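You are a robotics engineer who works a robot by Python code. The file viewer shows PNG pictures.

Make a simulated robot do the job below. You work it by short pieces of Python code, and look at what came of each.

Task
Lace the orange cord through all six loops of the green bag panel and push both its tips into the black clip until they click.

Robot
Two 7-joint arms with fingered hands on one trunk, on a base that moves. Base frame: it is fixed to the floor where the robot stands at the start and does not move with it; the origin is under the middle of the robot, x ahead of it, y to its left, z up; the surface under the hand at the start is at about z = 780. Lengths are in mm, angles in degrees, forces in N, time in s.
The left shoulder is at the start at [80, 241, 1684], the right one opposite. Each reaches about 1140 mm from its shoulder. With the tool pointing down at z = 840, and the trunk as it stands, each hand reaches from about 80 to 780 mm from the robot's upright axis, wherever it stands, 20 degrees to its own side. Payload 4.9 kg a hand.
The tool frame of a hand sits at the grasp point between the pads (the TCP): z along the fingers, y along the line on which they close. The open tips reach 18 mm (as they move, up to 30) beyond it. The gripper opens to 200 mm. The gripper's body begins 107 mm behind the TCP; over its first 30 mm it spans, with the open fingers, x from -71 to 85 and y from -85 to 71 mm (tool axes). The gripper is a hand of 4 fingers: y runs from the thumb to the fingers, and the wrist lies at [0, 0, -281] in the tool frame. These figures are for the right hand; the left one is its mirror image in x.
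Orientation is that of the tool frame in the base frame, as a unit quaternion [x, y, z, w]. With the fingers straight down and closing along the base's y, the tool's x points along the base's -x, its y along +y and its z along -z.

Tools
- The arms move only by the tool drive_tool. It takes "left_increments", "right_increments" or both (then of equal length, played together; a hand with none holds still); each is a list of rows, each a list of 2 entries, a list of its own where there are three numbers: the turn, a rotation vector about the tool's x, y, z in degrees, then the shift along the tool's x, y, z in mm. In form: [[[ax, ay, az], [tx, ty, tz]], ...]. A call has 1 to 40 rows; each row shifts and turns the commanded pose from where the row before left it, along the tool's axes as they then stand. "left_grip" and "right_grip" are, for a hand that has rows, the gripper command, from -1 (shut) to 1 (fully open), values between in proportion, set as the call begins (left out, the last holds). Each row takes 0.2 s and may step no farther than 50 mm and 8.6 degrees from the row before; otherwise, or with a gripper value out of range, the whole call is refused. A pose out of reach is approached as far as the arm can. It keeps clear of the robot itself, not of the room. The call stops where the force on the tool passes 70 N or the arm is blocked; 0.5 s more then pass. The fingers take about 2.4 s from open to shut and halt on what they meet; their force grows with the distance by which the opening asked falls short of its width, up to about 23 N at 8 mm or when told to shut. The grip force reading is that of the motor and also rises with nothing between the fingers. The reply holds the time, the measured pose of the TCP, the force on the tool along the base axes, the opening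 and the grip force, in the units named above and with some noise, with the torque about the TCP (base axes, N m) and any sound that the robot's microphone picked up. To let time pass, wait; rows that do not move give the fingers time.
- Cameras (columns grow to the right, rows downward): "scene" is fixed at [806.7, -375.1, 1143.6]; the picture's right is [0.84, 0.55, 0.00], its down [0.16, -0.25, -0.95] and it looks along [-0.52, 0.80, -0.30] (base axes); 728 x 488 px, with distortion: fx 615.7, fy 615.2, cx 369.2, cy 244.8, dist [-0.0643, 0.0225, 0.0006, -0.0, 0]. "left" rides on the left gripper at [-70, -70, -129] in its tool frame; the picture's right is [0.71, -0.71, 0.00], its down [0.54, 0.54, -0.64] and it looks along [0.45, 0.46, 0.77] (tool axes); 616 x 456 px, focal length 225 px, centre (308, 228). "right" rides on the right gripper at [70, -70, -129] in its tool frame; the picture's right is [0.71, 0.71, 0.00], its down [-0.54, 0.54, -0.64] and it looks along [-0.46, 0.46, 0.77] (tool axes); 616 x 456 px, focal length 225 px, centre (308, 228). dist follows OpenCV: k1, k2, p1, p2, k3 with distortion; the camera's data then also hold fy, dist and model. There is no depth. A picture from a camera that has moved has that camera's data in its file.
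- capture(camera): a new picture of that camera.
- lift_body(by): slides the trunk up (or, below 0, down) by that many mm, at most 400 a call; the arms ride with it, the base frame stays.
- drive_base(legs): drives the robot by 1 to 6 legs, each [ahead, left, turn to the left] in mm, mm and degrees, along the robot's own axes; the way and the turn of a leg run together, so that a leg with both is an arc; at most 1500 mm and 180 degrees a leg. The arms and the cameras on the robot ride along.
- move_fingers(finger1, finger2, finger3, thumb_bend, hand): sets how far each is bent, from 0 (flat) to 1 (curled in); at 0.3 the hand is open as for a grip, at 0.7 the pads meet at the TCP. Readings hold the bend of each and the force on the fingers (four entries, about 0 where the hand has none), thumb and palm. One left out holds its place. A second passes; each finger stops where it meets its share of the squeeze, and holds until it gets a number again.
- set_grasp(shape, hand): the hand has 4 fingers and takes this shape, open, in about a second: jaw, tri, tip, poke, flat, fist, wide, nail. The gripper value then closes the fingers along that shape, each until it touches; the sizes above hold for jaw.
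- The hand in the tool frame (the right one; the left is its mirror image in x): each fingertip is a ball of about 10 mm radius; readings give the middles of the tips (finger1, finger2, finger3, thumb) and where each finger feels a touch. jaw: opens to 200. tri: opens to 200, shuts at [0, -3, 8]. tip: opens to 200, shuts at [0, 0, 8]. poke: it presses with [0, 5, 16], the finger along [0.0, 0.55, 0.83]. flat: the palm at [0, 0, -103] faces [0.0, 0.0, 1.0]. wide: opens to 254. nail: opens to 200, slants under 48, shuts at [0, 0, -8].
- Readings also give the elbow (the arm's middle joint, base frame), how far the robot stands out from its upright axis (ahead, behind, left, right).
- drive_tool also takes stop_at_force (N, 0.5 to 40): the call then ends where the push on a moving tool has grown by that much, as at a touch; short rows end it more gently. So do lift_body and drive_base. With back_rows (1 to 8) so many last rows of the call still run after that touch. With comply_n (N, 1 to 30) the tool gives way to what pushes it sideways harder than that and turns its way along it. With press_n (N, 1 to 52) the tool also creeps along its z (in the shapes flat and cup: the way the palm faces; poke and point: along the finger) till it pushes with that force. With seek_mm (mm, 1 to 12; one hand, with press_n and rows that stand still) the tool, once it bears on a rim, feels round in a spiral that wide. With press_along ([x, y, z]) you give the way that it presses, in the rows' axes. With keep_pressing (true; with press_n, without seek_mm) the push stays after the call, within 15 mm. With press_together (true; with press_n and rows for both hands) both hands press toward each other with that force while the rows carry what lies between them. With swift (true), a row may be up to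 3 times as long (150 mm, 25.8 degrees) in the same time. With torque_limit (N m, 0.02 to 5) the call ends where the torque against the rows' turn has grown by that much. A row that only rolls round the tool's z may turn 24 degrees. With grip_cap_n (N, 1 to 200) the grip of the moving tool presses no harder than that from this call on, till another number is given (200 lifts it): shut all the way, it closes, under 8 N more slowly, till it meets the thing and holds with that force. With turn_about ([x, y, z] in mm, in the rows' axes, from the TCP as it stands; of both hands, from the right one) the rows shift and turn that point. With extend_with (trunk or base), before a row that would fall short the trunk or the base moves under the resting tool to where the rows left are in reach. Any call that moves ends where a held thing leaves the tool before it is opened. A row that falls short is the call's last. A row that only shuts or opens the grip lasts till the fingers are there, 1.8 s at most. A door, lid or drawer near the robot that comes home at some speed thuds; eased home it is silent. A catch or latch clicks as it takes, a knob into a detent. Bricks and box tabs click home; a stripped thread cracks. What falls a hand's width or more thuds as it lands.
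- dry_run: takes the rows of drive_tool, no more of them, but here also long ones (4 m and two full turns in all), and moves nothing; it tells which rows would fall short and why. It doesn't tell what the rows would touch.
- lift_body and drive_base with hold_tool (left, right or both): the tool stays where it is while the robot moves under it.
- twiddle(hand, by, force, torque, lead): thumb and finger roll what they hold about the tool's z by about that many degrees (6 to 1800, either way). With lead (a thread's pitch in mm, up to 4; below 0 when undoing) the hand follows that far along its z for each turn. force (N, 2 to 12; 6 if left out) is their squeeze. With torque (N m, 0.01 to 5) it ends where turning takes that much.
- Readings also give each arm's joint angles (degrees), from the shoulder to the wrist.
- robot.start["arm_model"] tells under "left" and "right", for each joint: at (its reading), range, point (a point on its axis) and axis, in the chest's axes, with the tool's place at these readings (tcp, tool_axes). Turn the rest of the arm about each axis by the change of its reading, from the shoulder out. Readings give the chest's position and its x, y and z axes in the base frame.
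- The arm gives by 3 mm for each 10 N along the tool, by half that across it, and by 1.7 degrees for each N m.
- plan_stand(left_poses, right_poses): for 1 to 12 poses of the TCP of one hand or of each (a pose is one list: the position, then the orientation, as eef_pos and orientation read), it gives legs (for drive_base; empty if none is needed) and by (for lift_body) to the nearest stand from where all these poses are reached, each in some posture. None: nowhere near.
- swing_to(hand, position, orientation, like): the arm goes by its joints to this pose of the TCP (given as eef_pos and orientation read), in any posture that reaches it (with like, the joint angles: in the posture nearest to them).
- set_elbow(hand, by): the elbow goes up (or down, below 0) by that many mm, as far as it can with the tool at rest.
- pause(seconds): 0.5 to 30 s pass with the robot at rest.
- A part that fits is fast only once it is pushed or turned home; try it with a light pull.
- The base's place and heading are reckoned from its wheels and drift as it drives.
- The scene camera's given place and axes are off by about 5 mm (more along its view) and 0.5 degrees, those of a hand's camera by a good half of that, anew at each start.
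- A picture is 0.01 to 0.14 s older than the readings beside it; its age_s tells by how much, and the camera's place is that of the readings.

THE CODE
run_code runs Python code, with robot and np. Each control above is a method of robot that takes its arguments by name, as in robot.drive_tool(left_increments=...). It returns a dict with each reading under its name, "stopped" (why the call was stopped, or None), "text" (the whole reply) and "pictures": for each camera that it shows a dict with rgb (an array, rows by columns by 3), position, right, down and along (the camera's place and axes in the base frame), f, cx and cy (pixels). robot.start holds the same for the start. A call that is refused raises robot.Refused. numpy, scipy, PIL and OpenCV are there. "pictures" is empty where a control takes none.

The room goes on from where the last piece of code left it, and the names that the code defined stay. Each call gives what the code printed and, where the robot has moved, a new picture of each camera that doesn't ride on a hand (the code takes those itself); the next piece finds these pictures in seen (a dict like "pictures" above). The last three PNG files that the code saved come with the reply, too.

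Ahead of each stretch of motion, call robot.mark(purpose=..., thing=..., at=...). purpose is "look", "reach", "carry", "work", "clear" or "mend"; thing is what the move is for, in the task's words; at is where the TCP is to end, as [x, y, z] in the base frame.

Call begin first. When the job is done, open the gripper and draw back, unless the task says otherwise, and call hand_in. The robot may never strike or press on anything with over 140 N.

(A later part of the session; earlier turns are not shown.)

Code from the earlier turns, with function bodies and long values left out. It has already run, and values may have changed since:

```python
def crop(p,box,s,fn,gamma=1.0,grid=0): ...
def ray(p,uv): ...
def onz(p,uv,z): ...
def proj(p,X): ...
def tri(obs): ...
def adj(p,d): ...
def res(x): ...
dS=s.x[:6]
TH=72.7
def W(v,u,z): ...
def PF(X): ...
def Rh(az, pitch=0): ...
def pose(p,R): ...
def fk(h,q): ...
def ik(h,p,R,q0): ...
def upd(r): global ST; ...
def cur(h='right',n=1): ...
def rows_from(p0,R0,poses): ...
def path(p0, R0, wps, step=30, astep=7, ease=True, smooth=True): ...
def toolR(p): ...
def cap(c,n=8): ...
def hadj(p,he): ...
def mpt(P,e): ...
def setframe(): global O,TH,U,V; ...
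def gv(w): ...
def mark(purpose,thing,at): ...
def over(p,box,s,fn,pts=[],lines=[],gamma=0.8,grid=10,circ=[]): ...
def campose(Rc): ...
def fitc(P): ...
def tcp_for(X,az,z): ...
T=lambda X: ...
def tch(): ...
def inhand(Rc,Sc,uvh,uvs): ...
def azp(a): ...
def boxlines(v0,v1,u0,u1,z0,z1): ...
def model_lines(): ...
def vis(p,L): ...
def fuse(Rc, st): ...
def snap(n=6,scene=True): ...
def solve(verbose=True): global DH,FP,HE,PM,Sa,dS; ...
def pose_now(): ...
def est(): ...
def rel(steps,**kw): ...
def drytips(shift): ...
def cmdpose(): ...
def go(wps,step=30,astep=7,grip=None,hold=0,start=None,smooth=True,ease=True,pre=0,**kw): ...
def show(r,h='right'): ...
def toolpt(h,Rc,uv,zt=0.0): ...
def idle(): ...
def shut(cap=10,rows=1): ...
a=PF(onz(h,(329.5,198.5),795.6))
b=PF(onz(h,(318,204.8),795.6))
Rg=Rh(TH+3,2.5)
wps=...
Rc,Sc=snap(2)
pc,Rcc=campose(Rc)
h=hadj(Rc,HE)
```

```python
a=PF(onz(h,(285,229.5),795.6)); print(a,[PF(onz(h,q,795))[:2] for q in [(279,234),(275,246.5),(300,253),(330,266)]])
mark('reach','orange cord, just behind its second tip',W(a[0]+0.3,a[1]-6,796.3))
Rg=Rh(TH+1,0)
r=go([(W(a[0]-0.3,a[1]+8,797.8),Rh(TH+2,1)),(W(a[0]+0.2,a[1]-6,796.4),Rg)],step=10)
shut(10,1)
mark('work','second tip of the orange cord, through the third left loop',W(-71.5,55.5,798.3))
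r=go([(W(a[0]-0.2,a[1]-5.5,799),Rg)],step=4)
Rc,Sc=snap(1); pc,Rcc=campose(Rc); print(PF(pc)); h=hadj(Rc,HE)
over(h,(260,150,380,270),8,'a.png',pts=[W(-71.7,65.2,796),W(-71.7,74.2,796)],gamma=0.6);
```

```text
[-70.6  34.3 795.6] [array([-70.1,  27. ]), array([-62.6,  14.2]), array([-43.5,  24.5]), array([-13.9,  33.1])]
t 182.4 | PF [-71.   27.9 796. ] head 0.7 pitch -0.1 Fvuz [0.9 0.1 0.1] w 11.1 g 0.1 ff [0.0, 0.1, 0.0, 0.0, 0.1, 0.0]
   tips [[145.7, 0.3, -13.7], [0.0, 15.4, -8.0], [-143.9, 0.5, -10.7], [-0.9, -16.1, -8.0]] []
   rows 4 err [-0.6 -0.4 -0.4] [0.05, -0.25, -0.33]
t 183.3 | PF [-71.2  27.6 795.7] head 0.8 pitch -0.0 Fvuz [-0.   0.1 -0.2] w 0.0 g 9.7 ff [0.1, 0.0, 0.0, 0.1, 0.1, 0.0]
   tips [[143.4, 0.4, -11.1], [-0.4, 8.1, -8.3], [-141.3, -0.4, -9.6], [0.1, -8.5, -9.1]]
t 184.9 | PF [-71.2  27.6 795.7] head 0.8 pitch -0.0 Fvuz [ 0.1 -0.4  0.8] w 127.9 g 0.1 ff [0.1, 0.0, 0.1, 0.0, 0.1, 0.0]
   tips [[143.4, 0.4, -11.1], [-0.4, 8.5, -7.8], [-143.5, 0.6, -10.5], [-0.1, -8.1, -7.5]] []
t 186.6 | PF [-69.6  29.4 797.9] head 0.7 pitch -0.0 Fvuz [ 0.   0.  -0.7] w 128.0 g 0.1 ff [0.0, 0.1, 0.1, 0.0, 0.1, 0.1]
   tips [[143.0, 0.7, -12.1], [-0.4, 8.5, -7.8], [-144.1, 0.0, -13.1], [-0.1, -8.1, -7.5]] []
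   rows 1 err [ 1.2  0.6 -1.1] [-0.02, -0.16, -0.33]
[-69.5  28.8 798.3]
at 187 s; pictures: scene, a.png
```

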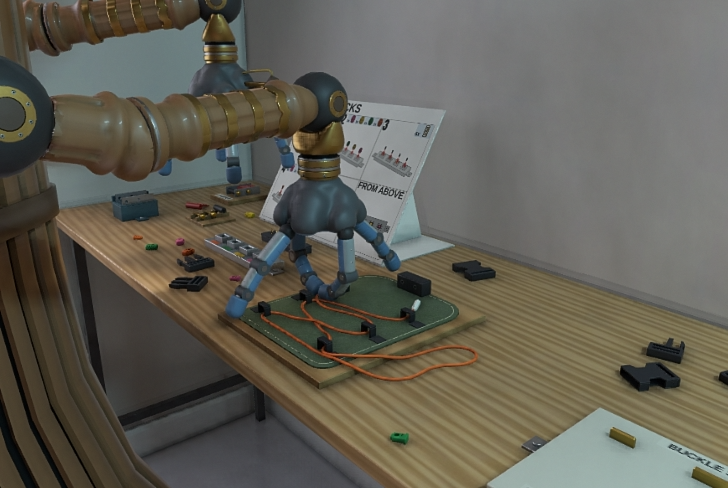

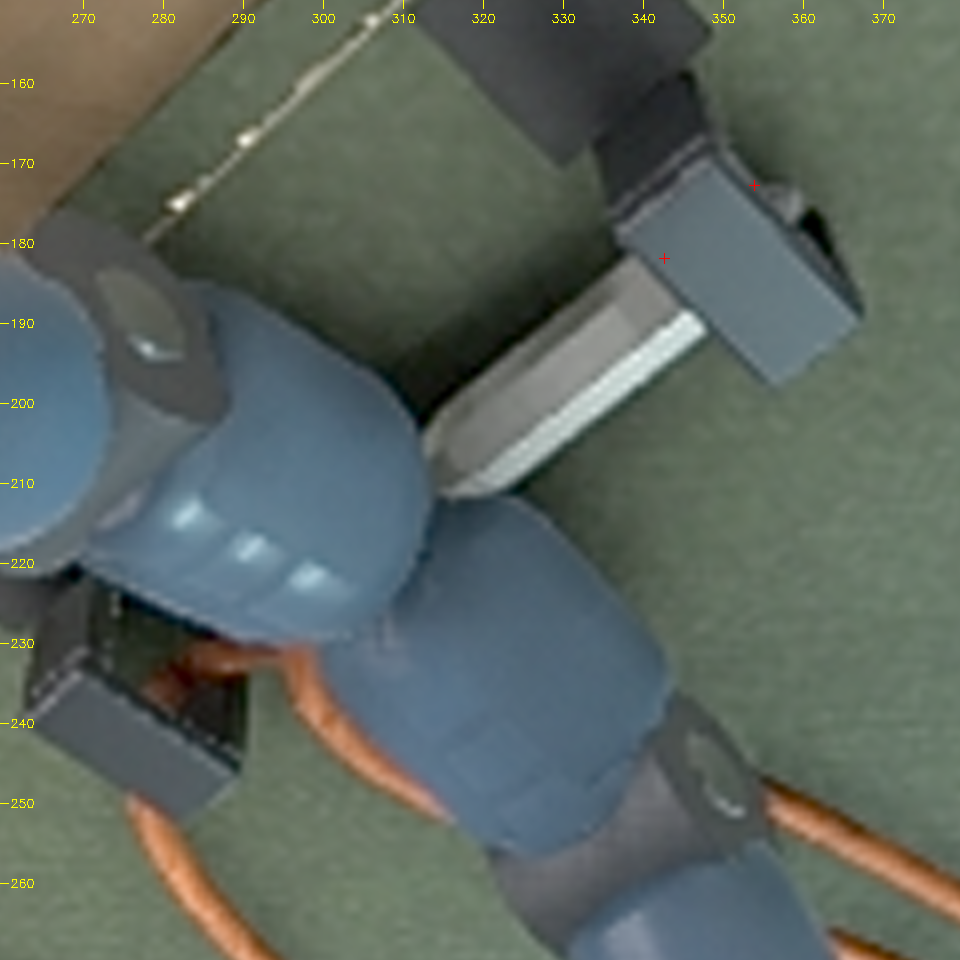

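```python
r=go([(W(-72.2,55.6,798.6),Rh(TH+2,2.5))],step=5,stop_at_force=3)
Rc,Sc=snap(1); pc,Rcc=campose(Rc); print(PF(pc)); h=hadj(Rc,HE)
over(h,(260,150,380,270),7,'b.png',pts=[W(-71.7,65.2,796),W(-71.7,74.2,796)],gamma=0.6);
```

```text
t 187.7 | PF [-71.1  29.8 798.3] head 1.1 pitch 0.3 Fvuz [ 1.1 -0.4  0. ] w 128.0 g 0.2 ff [0.1, 0.1, 0.0, 0.1, 0.0, 0.0]
    ["stopped in row 3 (right hand): the force on the tool changed by as much as was asked; the commanded pose now lies on the row's line, as far along as the tool got"]
   tips [[143.0, 0.7, -12.1], [-0.4, 8.5, -7.8], [-144.1, 0.0, -13.1], [-0.1, -8.1, -7.5]] []
   rows 7 err [  1.1 -25.8  -0.3] [2.06, -0.8, -0.92]
[-70.6  29.3 798.6]
at 189 s; pictures: scene, b.png
```

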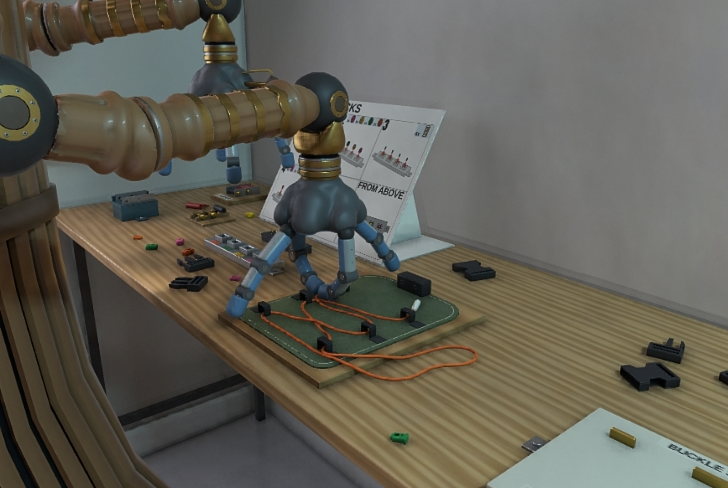

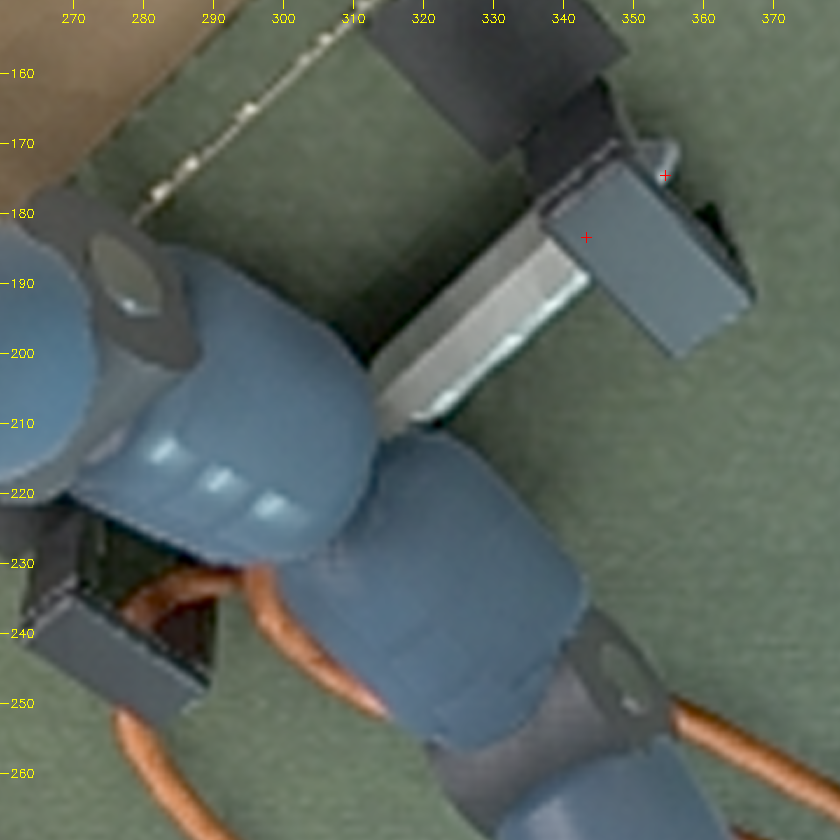

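```python
r=go([(W(-71.8,55.6,798.4),Rh(TH+2,2.5))],step=4,stop_at_force=4.5)
Rc,Sc=snap(1); pc,Rcc=campose(Rc); print(PF(pc)); h=hadj(Rc,HE)
over(h,(260,150,380,270),7,'b.png',pts=[W(-71.7,65.2,796),W(-71.7,74.2,796)],gamma=0.6);
```

```text
t 192.8 | PF [-71.6  56.3 798.3] head 1.7 pitch 2.4 Fvuz [-0.3  0.   0. ] w 128.0 g 0.8 ff [0.0, 0.4, 0.0, 0.0, 0.0, 0.1]
   tips [[143.0, 0.7, -12.1], [-0.4, 8.5, -7.8], [-144.1, 0.0, -13.1], [-0.1, -8.1, -7.5]] ['right_touch: [-, [8.6, 7.8, -7.2], -, -]']
   rows 8 err [ 0.2  0.7 -0.1] [0.13, 0.05, -0.35]
[-71.3  55.3 798.9]
at 194 s; pictures: scene, b.png
```

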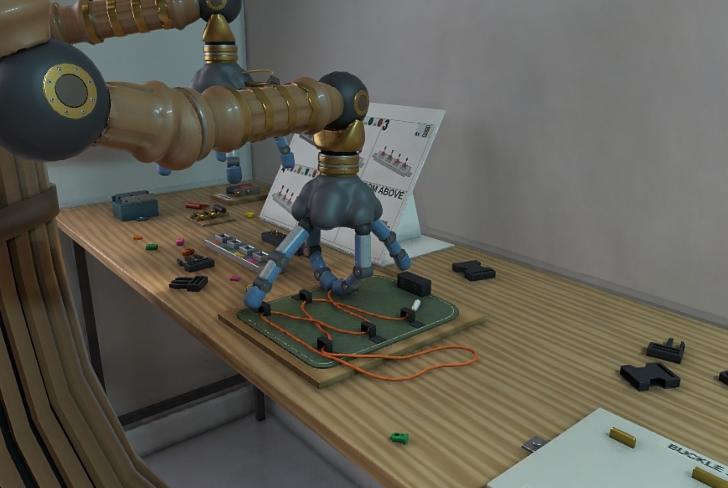

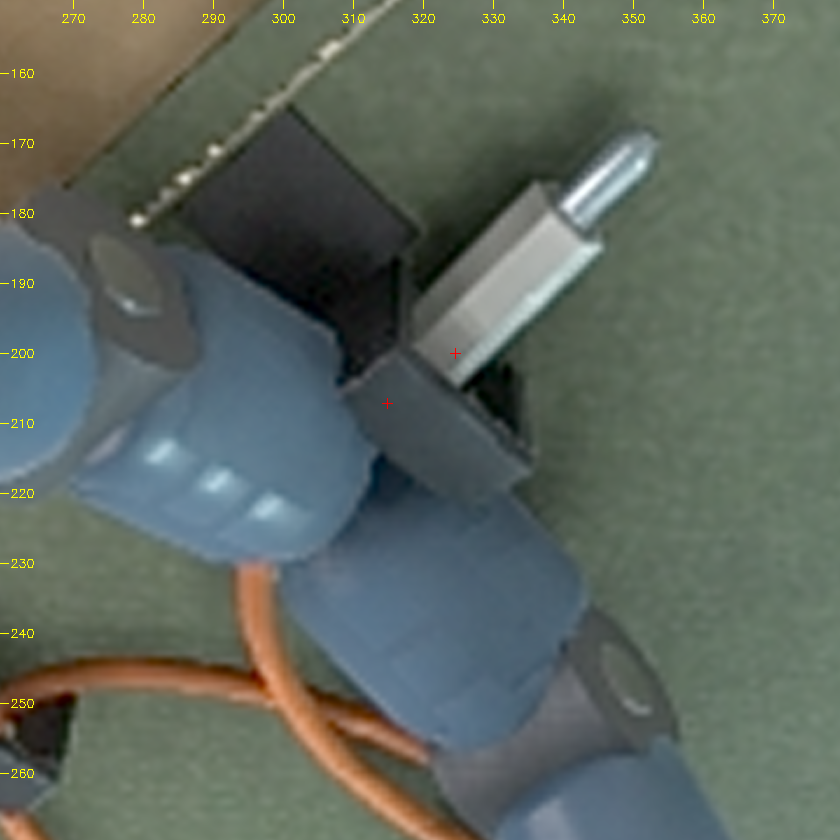

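```python
mark('reach','second tip of the orange cord, beyond the third left loop',W(-73.5,84.5,795))
Rg=Rh(TH+9,2.5)
r=go([(W(-71.7,54.5,810),Rh(TH+4,2.5)),(W(-72,69,814),Rh(TH+7,2.5)),(W(-73,83,811),Rg),(W(-73.3,85.5,802.5),Rg)],step=9,grip=gv(15),pre=3)
Rc,Sc=snap(2); pc,Rcc=campose(Rc); print(PF(pc)); h=hadj(Rc,HE)
over(h,(250,160,370,280),8,'a.png',pts=[W(-71.7,65.2,796),W(-71.7,74.2,796),np.r_[pc[:2],796]],gamma=0.6)
over(h,(0,0,616,456),2,'b.png',gamma=0.6,grid=50);
```

```text
t 196.7 | PF [-72.3  86.8 803.1] head 8.9 pitch 2.8 Fvuz [ 0.2 -0.  -0.1] w 16.0 g 0.0 ff [0.1, 0.0, 0.0, 0.0, 0.1, 0.1]
   tips [[146.5, 0.7, -14.6], [0.5, 16.8, -8.4], [-145.9, -0.4, -13.0], [-0.2, -17.1, -7.5]] []
   rows 10 err [1.  1.3 0.6] [-0.34, 0.08, -0.1]
[-72.2  85.6 802.8]
at 197 s; pictures: scene, a.png, b.png
```

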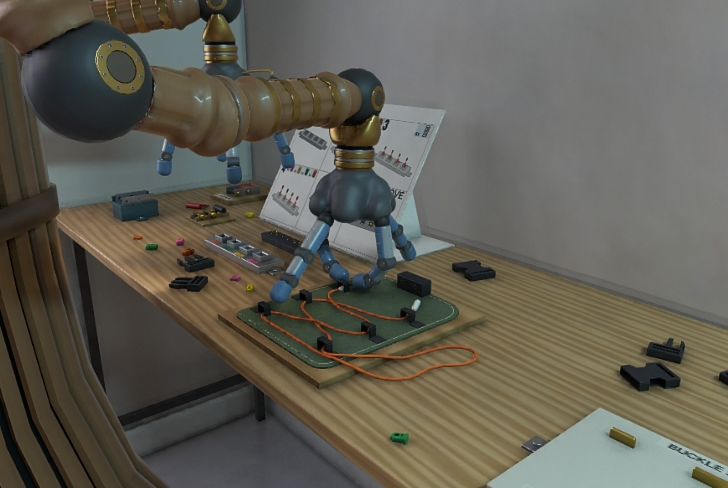

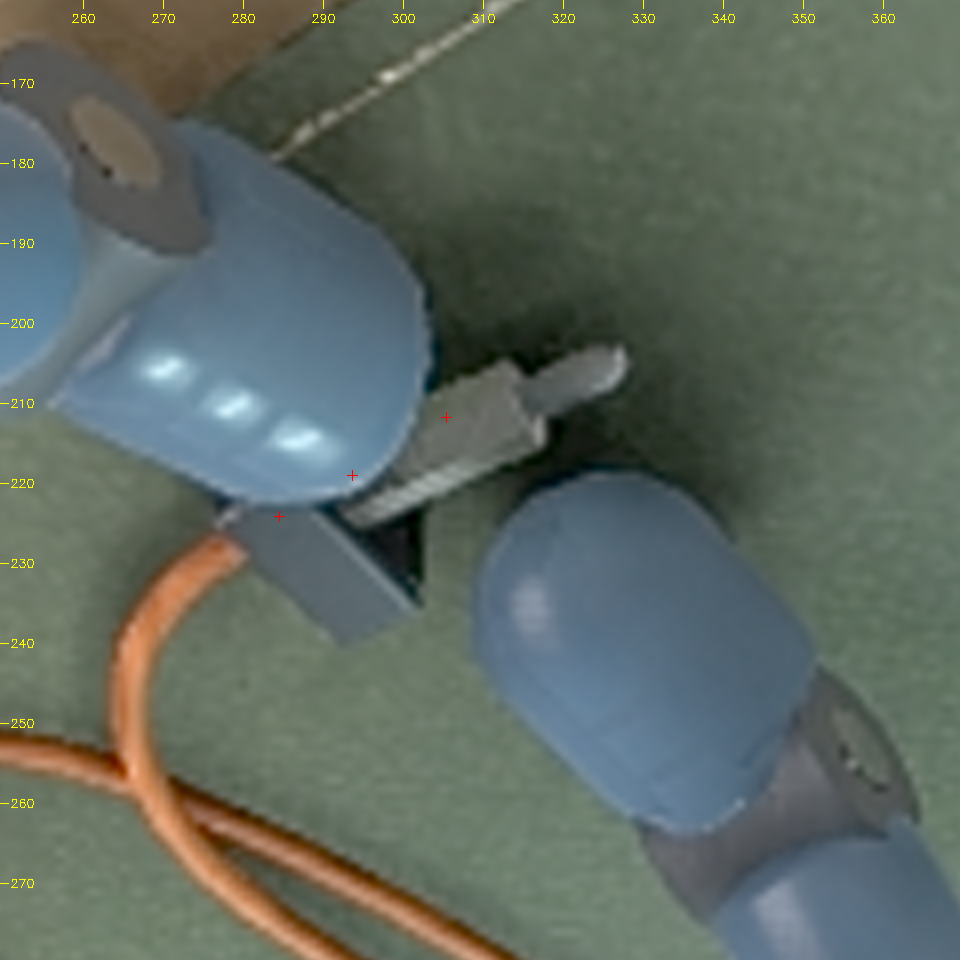

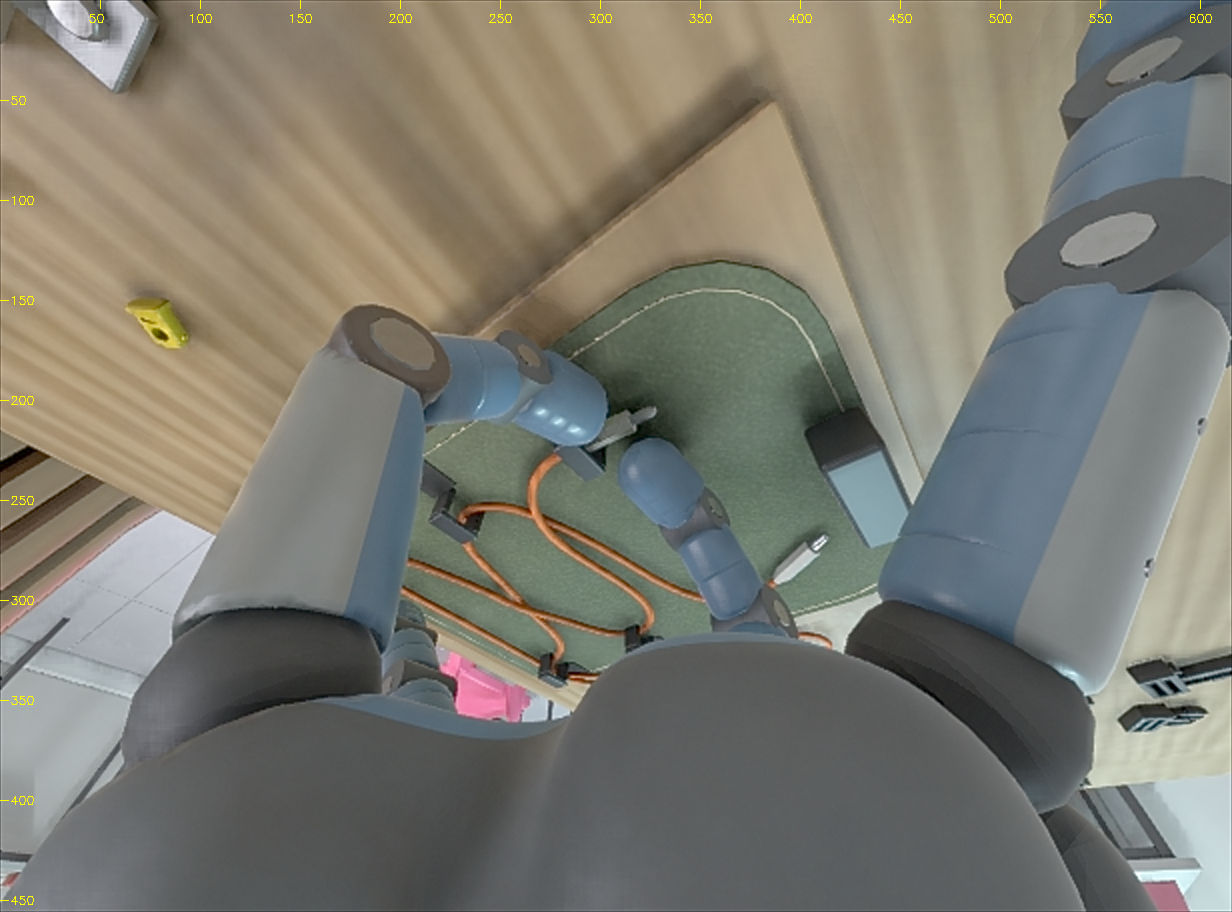

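```python
a=PF(onz(h,(328,205),795.6)); b=PF(onz(h,(315.5,210),795.6)); print(a,b)
Rg=Rh(TH-6,3.5)
r=go([(W(-70.8,84.8,795.2),Rg)],step=4,astep=5)
shut(10,1)
mark('work','second tip of the orange cord, out of the third left loop',W(-69.8,95,796.5))
r=go([(W(-69.7,95,796.4),Rg)],step=5)
mark('reach','second tip of the orange cord, at the middle of its sleeve',W(-70.6,85,795))
r=go([(W(-70.6,85.2,795.6),Rg)],step=6,grip=gv(13),pre=3)
Rc,Sc=snap(2); pc,Rcc=campose(Rc); print(PF(pc)); h=hadj(Rc,HE)
over(h,(250,160,370,280),8,'a.png',pts=[W(-71.7,65.2,796),W(-71.7,74.2,796),np.r_[pc[:2],796]],gamma=0.6);
```

```text
[-67.5 102.4 795.6] [-68.9  92.5 795.6]
t 198.0 | PF [-70.9  86.5 794.7] head -6.2 pitch 3.6 Fvuz [-0.3  0.3 -0.5] w 16.0 g 0.1 ff [0.0, 0.1, 0.0, 0.1, 0.2, 0.0]
   tips [[146.5, 0.7, -14.6], [0.5, 16.8, -8.4], [-145.9, -0.4, -13.0], [-0.2, -17.1, -7.5]] []
   rows 5 err [-0.1  1.7 -0.5] [-0.05, 0.03, -0.17]
t 199.1 | PF [-70.7  86.8 794.8] head -6.2 pitch 3.6 Fvuz [-0.1 -0.1  0.7] w 1.8 g 4.7 ff [0.0, 3.7, 0.0, 0.1, 3.3, 0.0]
   tips [[144.3, 0.6, -11.1], [-0.1, 9.9, -7.9], [-142.8, 0.7, -10.4], [-0.3, -8.2, -8.3]]
t 200.1 | PF [-71.1  85.8 796. ] head -5.9 pitch 3.3 Fvuz [-0.4  0.3  1.7] w 128.2 g 6.0 ff [0.0, 5.6, 0.1, 0.1, 6.1, 0.0]
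   tips [[143.5, -0.5, -12.2], [0.0, 11.3, -8.6], [-137.2, 0.2, -4.7], [-0.3, -8.2, -8.3]] ['right_touch: [-, [-1.4, 4.0, -2.4], -, [-0.9, -2.0, -2.8]]']
t 201.1 | PF [-70.1  94.  796.1] head -6.2 pitch 3.6 Fvuz [ 0.4 -0.4  0.1] w 128.3 g 5.1 ff [0.0, 5.2, 0.0, 0.0, 5.2, 0.0]
   tips [[143.5, -0.5, -12.2], [0.0, 11.3, -8.6], [-137.2, 0.2, -4.7], [-0.3, -8.2, -8.3]] ['right_touch: [-, [-1.3, 4.4, -1.8], -, [-0.4, -1.8, -2.8]]']
   rows 4 err [-0.4 -1.  -0.3] [-0.05, 0.03, -0.17]
t 203.5 | PF [-70.   84.5 794.8] head -6.0 pitch 3.4 Fvuz [0.4 1.  0.8] w 11.9 g 0.1 ff [0.0, 0.5, 0.0, 0.1, 0.1, 0.0]
   tips [[144.9, 0.6, -11.4], [0.3, 16.5, -6.9], [-146.4, 0.3, -13.8], [-0.7, -16.3, -7.0]] ['right_touch: [-, [4.6, 10.0, 2.2], -, -]']
   rows 6 err [ 0.6 -0.7 -0.8] [0.11, -0.0, -0.01]
[-69.9  84.6 795.3]
at 203 s; pictures: scene, a.png
```

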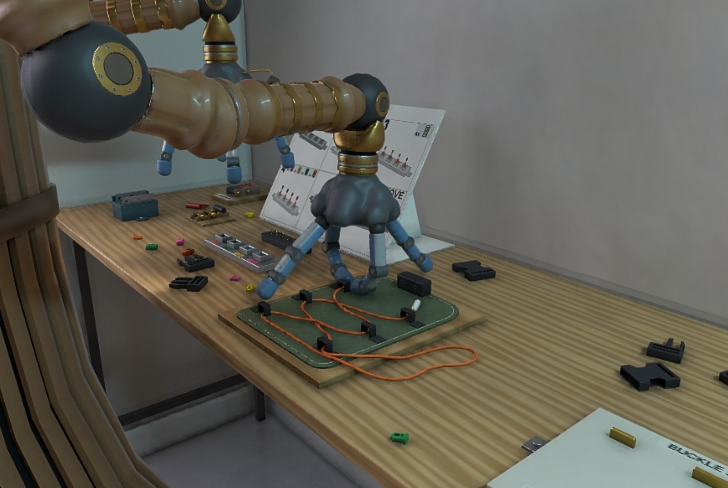

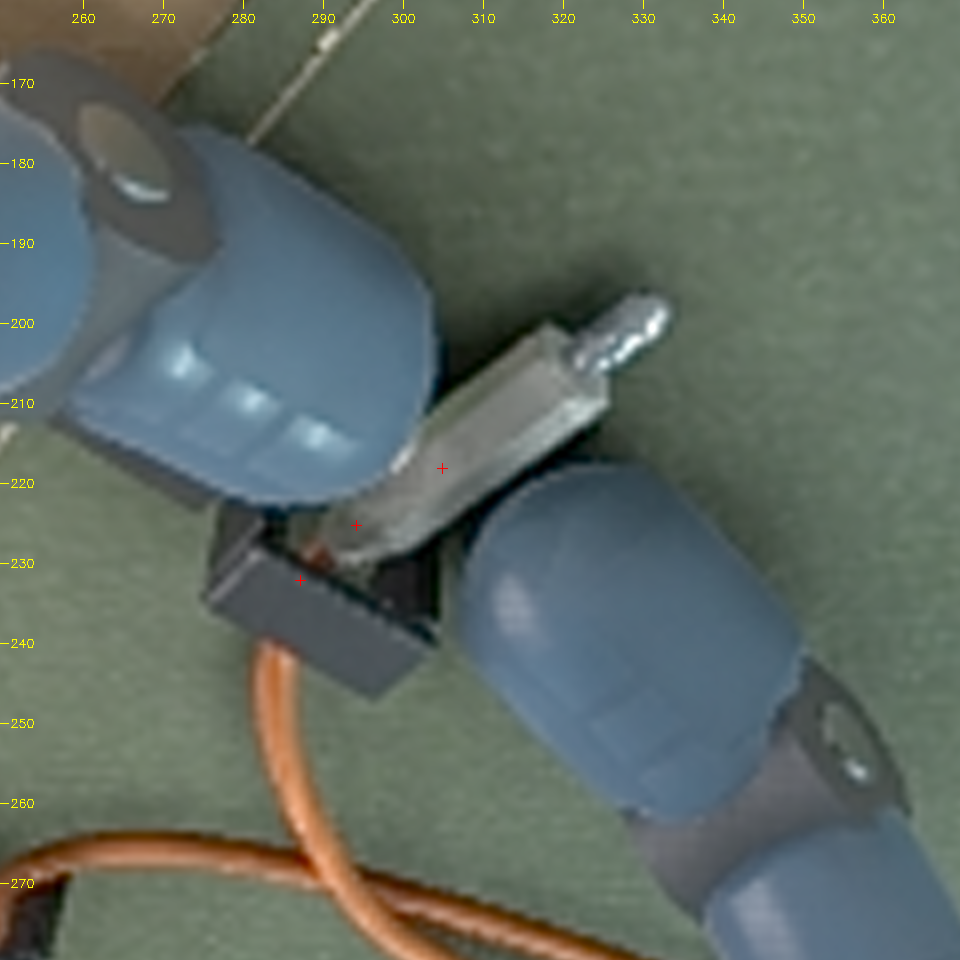

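```python
r=upd(robot.drive_tool(right_increments=[[[0,0,0],[0,0,0]]]*2,right_grip=-1,grip_cap_n=20)); show(r)
mark('carry','second tip of the orange cord, to the black clip',W(-13.8,109,806))
p0,R0c=W(-70.6,85.2,795.6),Rg
rows=rows_from(p0,R0c,[(W(-70.2,89,797.5),Rg),(W(-69,96,802),Rh(TH-8,3)),(W(-66,102,808),Rh(TH-13,2))])
r=upd(robot.drive_tool(right_increments=rows)); show(r); idle()
r=go([(W(-56,107,822),Rh(TH-22,0.5)),(W(-28,108,825),Rh(TH-42,0))],step=10,astep=5)
Rc,Sc=snap(8); pc,Rcc=campose(Rc); print(PF(pc)); h=hadj(Rc,HE); Sx=adj(Sc,dS)
over(h,(270,170,360,260),10,'a.png',gamma=0.7)
crop(Sc,(345,250,435,300),16,'b.png',0.7,5)
over(h,(0,0,616,456),2,'c.png',gamma=0.5,grid=50);
```

```text
t 204.4 | PF [-70.   84.7 794.6] head -6.2 pitch 3.5 Fvuz [ 0.3 -0.1  0.6] w 2.1 g 6.4 ff [0.1, 3.5, 0.0, 0.1, 3.5, 0.1]
t 205.5 | PF [-64.6 102.  807.7] head -12.8 pitch 1.9 Fvuz [-0.5 -0.8  0.2] w 0.0 g 15.4 ff [0.0, 11.3, 0.0, 0.0, 11.3, 0.0]
t 206.4 | PF [-64.4 102.1 807.6] head -12.8 pitch 2.0 Fvuz [-0.1 -0.  -0.3] w 124.2 g 12.9 ff [0.1, 13.1, 0.1, 0.0, 12.7, 0.0]
   tips [[139.1, 0.0, -8.4], [-0.5, 9.6, -8.4], [-139.6, 0.1, -9.1], [-0.1, -8.8, -7.9]] ['right_touch: [-, [-1.9, 1.7, -1.2], -, [-0.9, -2.6, -0.5]]']
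t 208.2 | PF [-27.9 106.3 823.9] head -41.9 pitch 0.4 Fvuz [-2.4 -0.7 -1.6] w 124.2 g 13.3 ff [0.0, 13.4, 0.1, 0.0, 13.7, 0.1]
   tips [[139.4, -0.7, -10.4], [-1.2, 9.0, -7.0], [-139.7, -0.4, -9.6], [-0.4, -8.6, -7.0]] ['right_touch: [-, [-2.2, 2.0, -0.9], -, [-3.0, -2.9, -0.4]]']
   rows 7 err [ 0.1 -1.7 -1.1] [-0.2, 0.3, 0.08]
[-27.6 106.5 824.5]
at 209 s; pictures: scene, a.png, b.png, c.png
```

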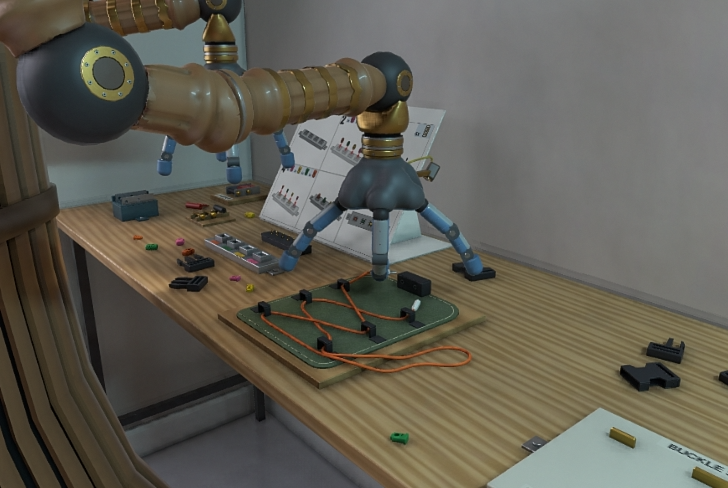

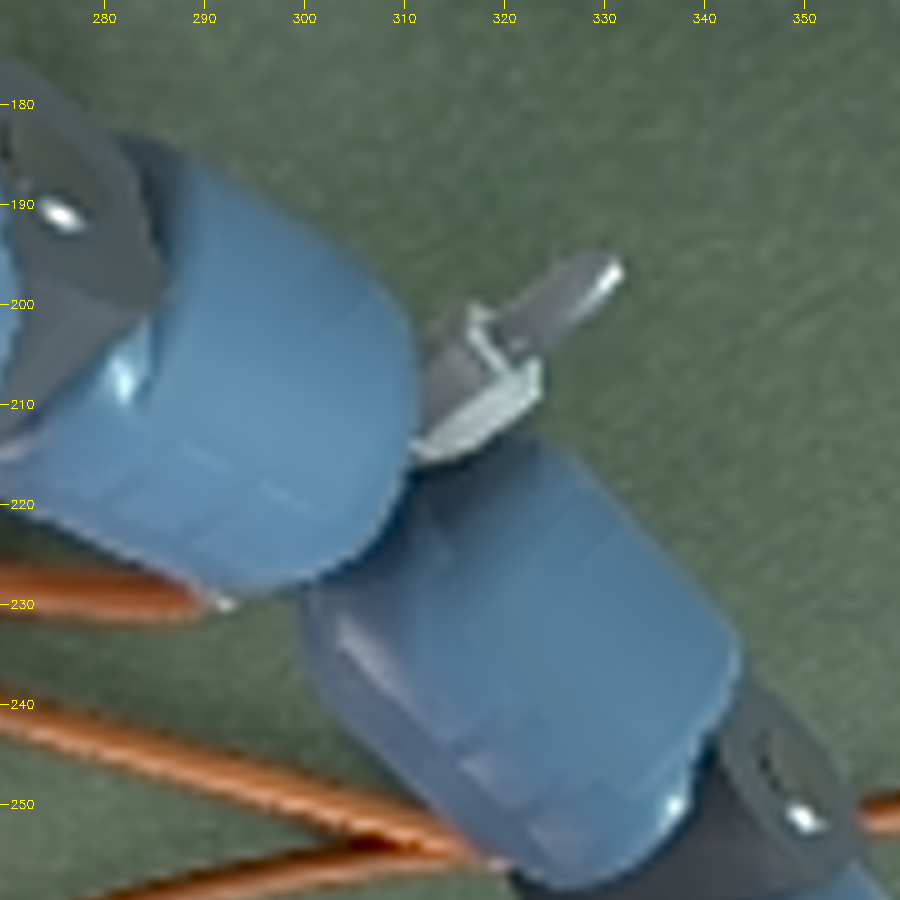

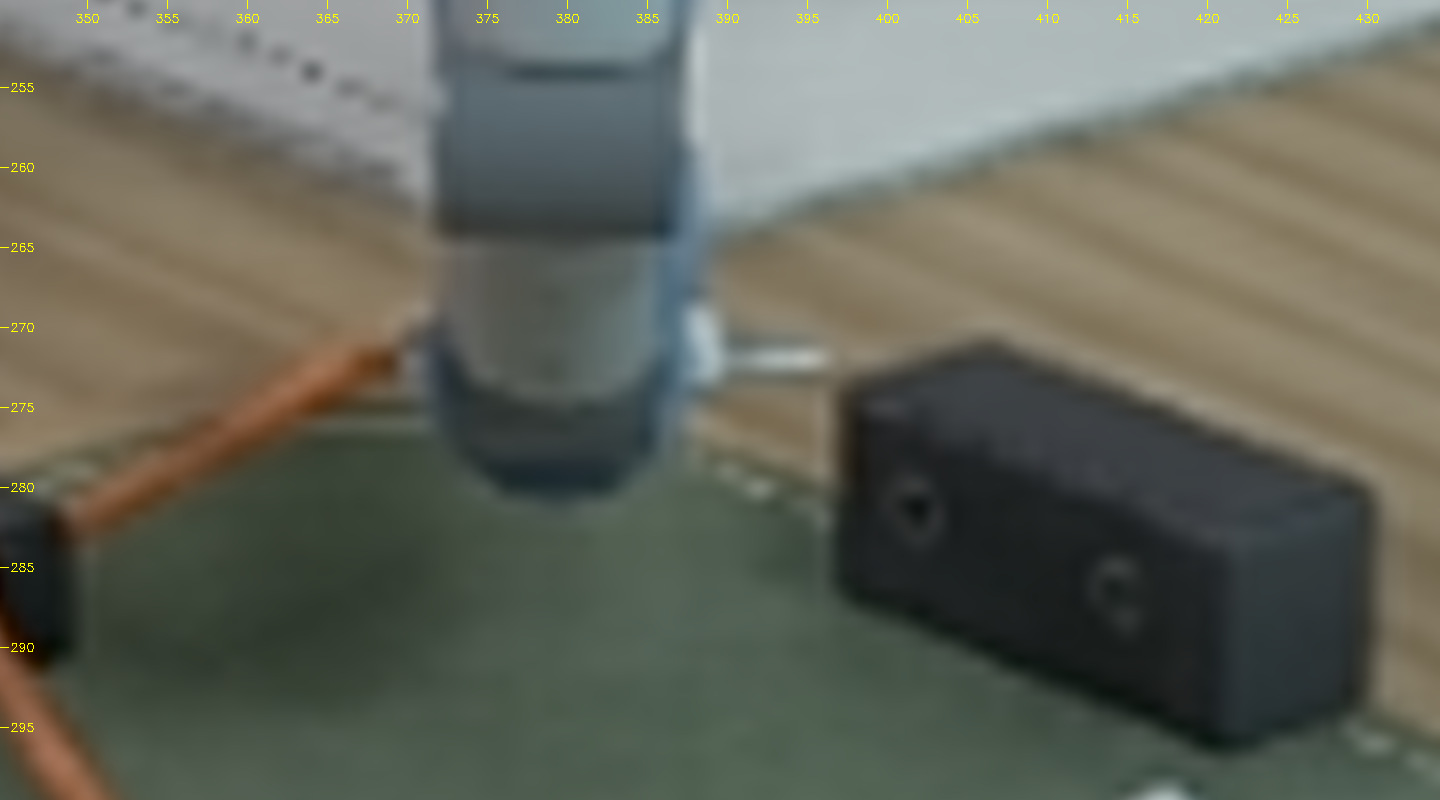

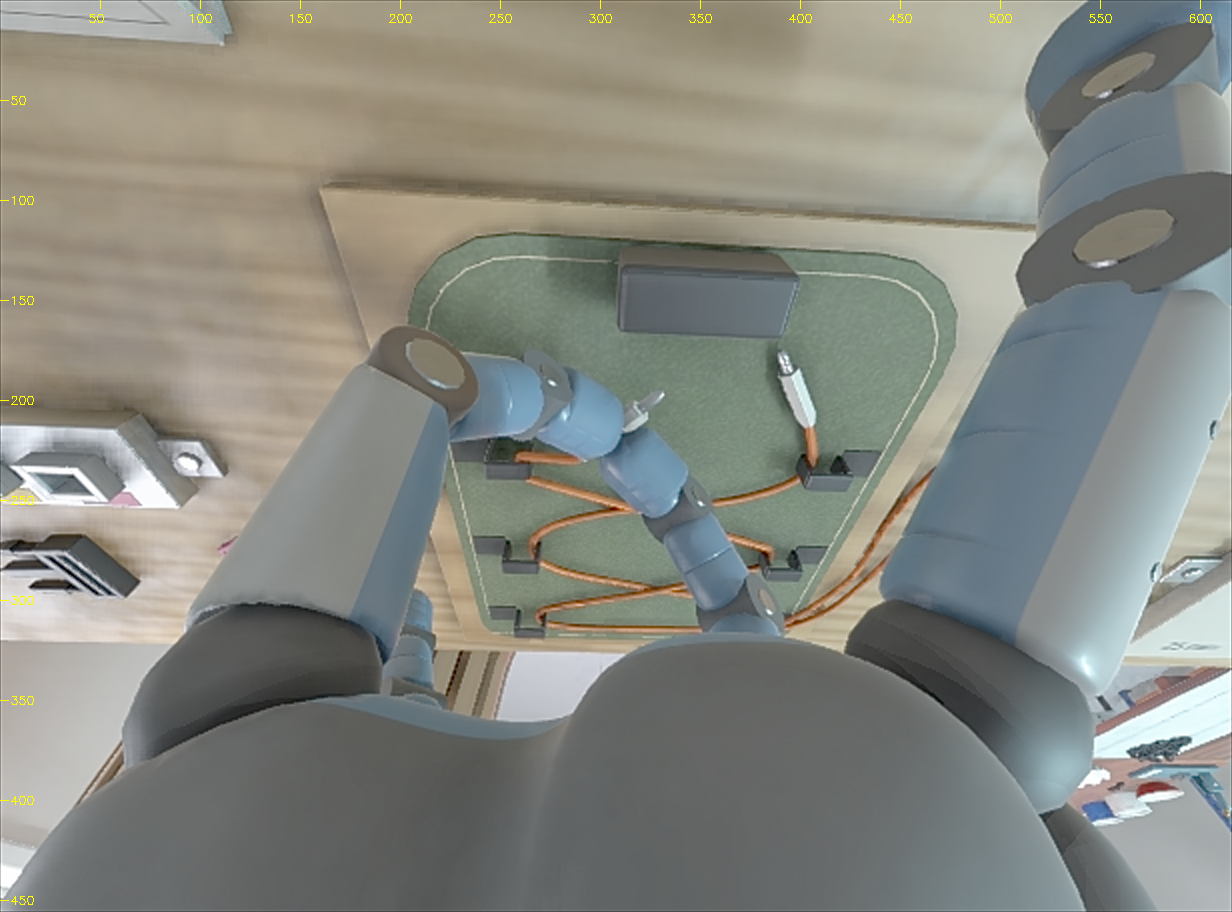

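```python
RcB,ScB=Rc,Sc
for a,b in [((331.3,195.7),(396.8,271.6)),((319.5,204.3),(389.8,271.4)),((290.5,230),(370,271))]:
    X,e=tri([(h,a),(Sx,b)]); print(PF(X),Rcc.inv().apply(X-pc),e)
over(h,(295,110,415,190),12,'a.png',gamma=0.5,lines=vis(h,model_lines()))
crop(h,(295,110,415,190),12,'b.png',0.5,10)
over(Sx,(385,262,440,302),22,'c.png',gamma=0.45,pts=[W(s*PM['hv'],PM['cu0'],PM['hz']) for s in (-1,1)],lines=boxlines(-PM['cv'],PM['cv'],PM['cu0'],PM['cu1'],PM['zp'],PM['cz']),grid=5);
```

```text
[-11.2 125.8 825.3] [25.3 -0.7 -1. ] [array([-0.2,  0.2]), array([0.1, 0. ])]
[-18.5 118.4 825.3] [15.  -1.2 -0.8] [array([-0.4,  0.4]), array([0.2, 0.1])]
[-37.8  95.4 826.1] [-15.1  -0.2  -1.5] [array([-0.1,  0.1]), array([0.1, 0. ])]
at 209 s; pictures: a.png, b.png, c.png
```

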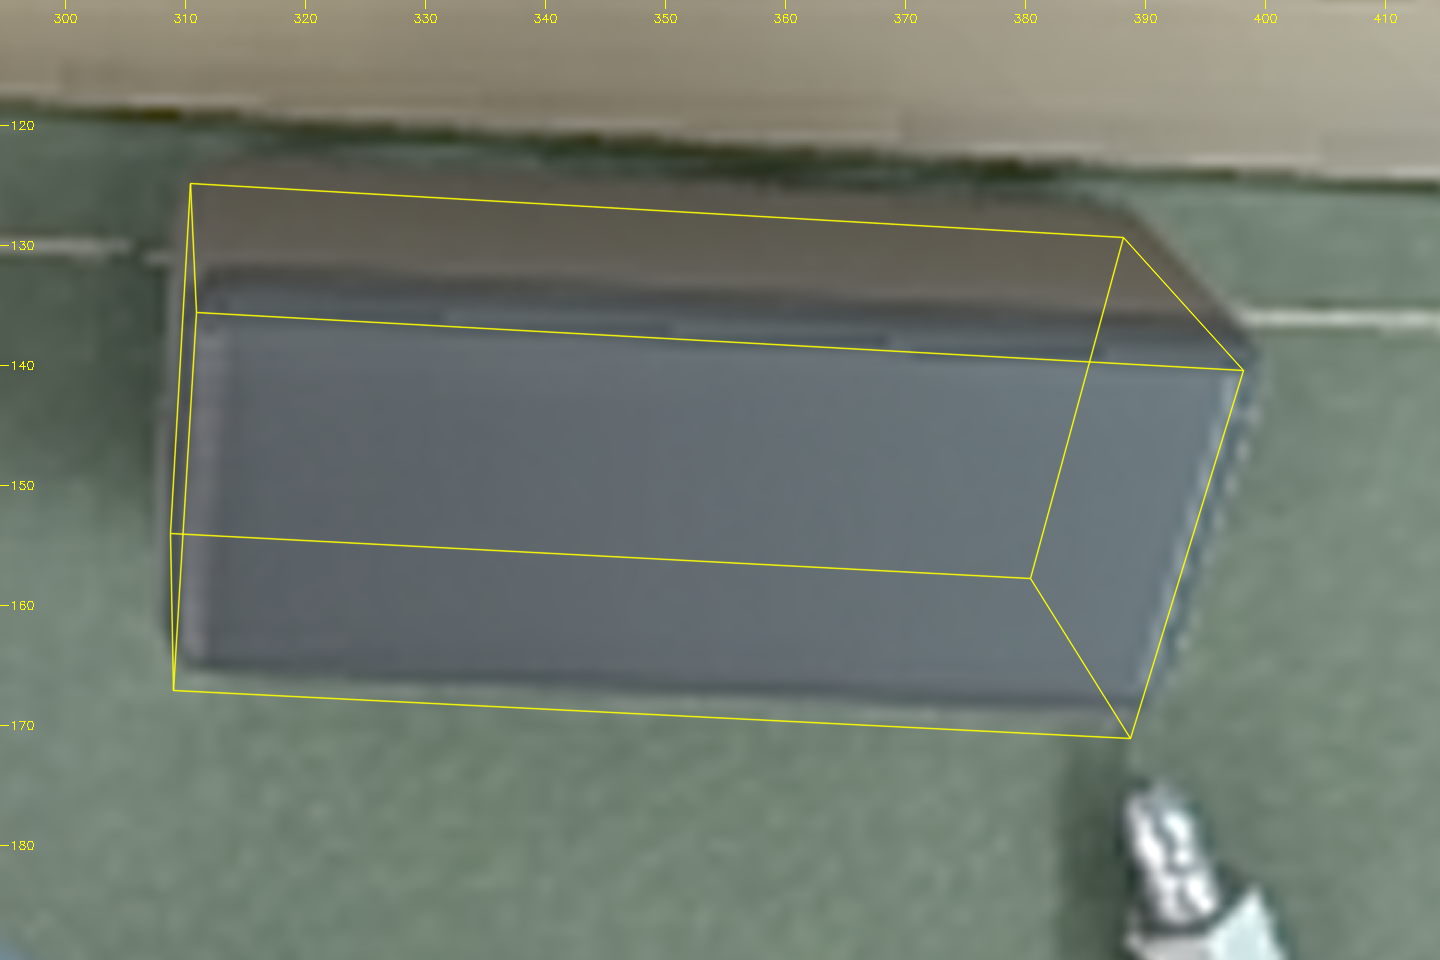

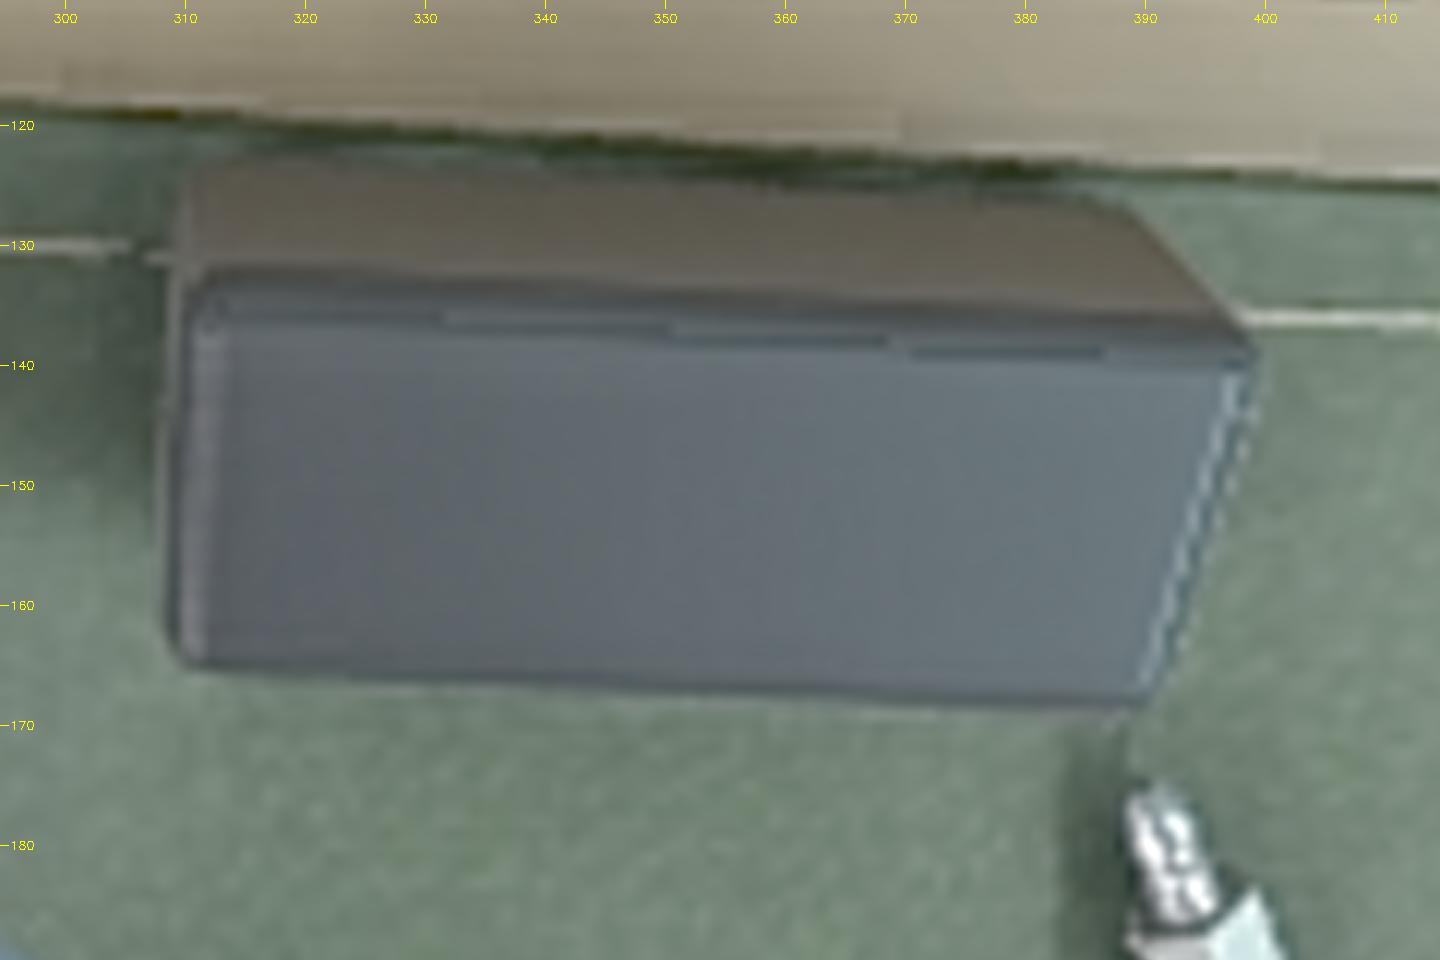

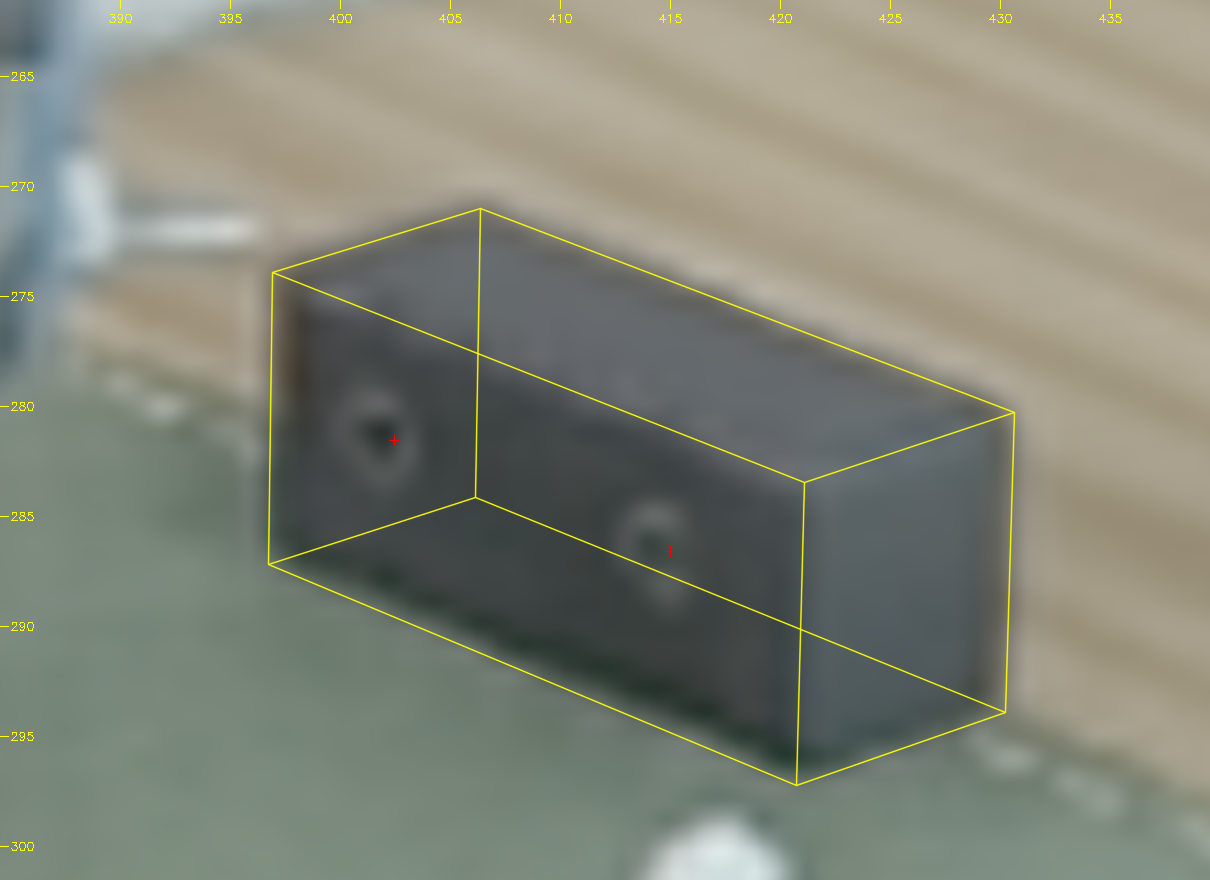

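```python
Rg=Rh(TH-0.5,-0.5)
r=go([(W(-6,109,820),Rh(TH-28,0)),(W(-2,109,813),Rh(TH-12,0)),(W(-13.1,109.5,804.1),Rg)],step=7,astep=5)
Rc,Sc=snap(6); pc,Rcc=campose(Rc); print(PF(pc),PF(cmdpose()[0])); h=hadj(Rc,HE); Sx=adj(Sc,dS)
over(h,(285,130,415,260),8,'a.png',gamma=0.55,lines=boxlines(-PM['cv'],PM['cv'],PM['cu0'],PM['cu1'],PM['zp'],PM['cz']),pts=[W(-13.8,u,805) for u in (130,135,140)])
crop(Sc,(355,255,445,315),14,'b.png',0.6,5);
```

```text
t 211.1 | PF [-13.4 109.6 803.2] head -0.5 pitch -0.4 Fvuz [-0.  -0.5 -0.8] w 124.2 g 13.9 ff [0.0, 14.0, 0.1, 0.0, 13.7, 0.0]
   tips [[139.4, -0.7, -10.4], [-1.2, 9.0, -7.0], [-139.7, -0.4, -9.6], [-0.4, -8.6, -7.0]] ['right_touch: [-, [-1.4, 1.4, -1.0], -, [-2.2, -2.8, -1.8]]']
   rows 10 err [-0.3  0.1 -0.9] [-0.09, 0.01, 0.02]
[-13. 109. 803.] [-13.  109.6 804. ]
at 211 s; pictures: scene, a.png, b.png
```

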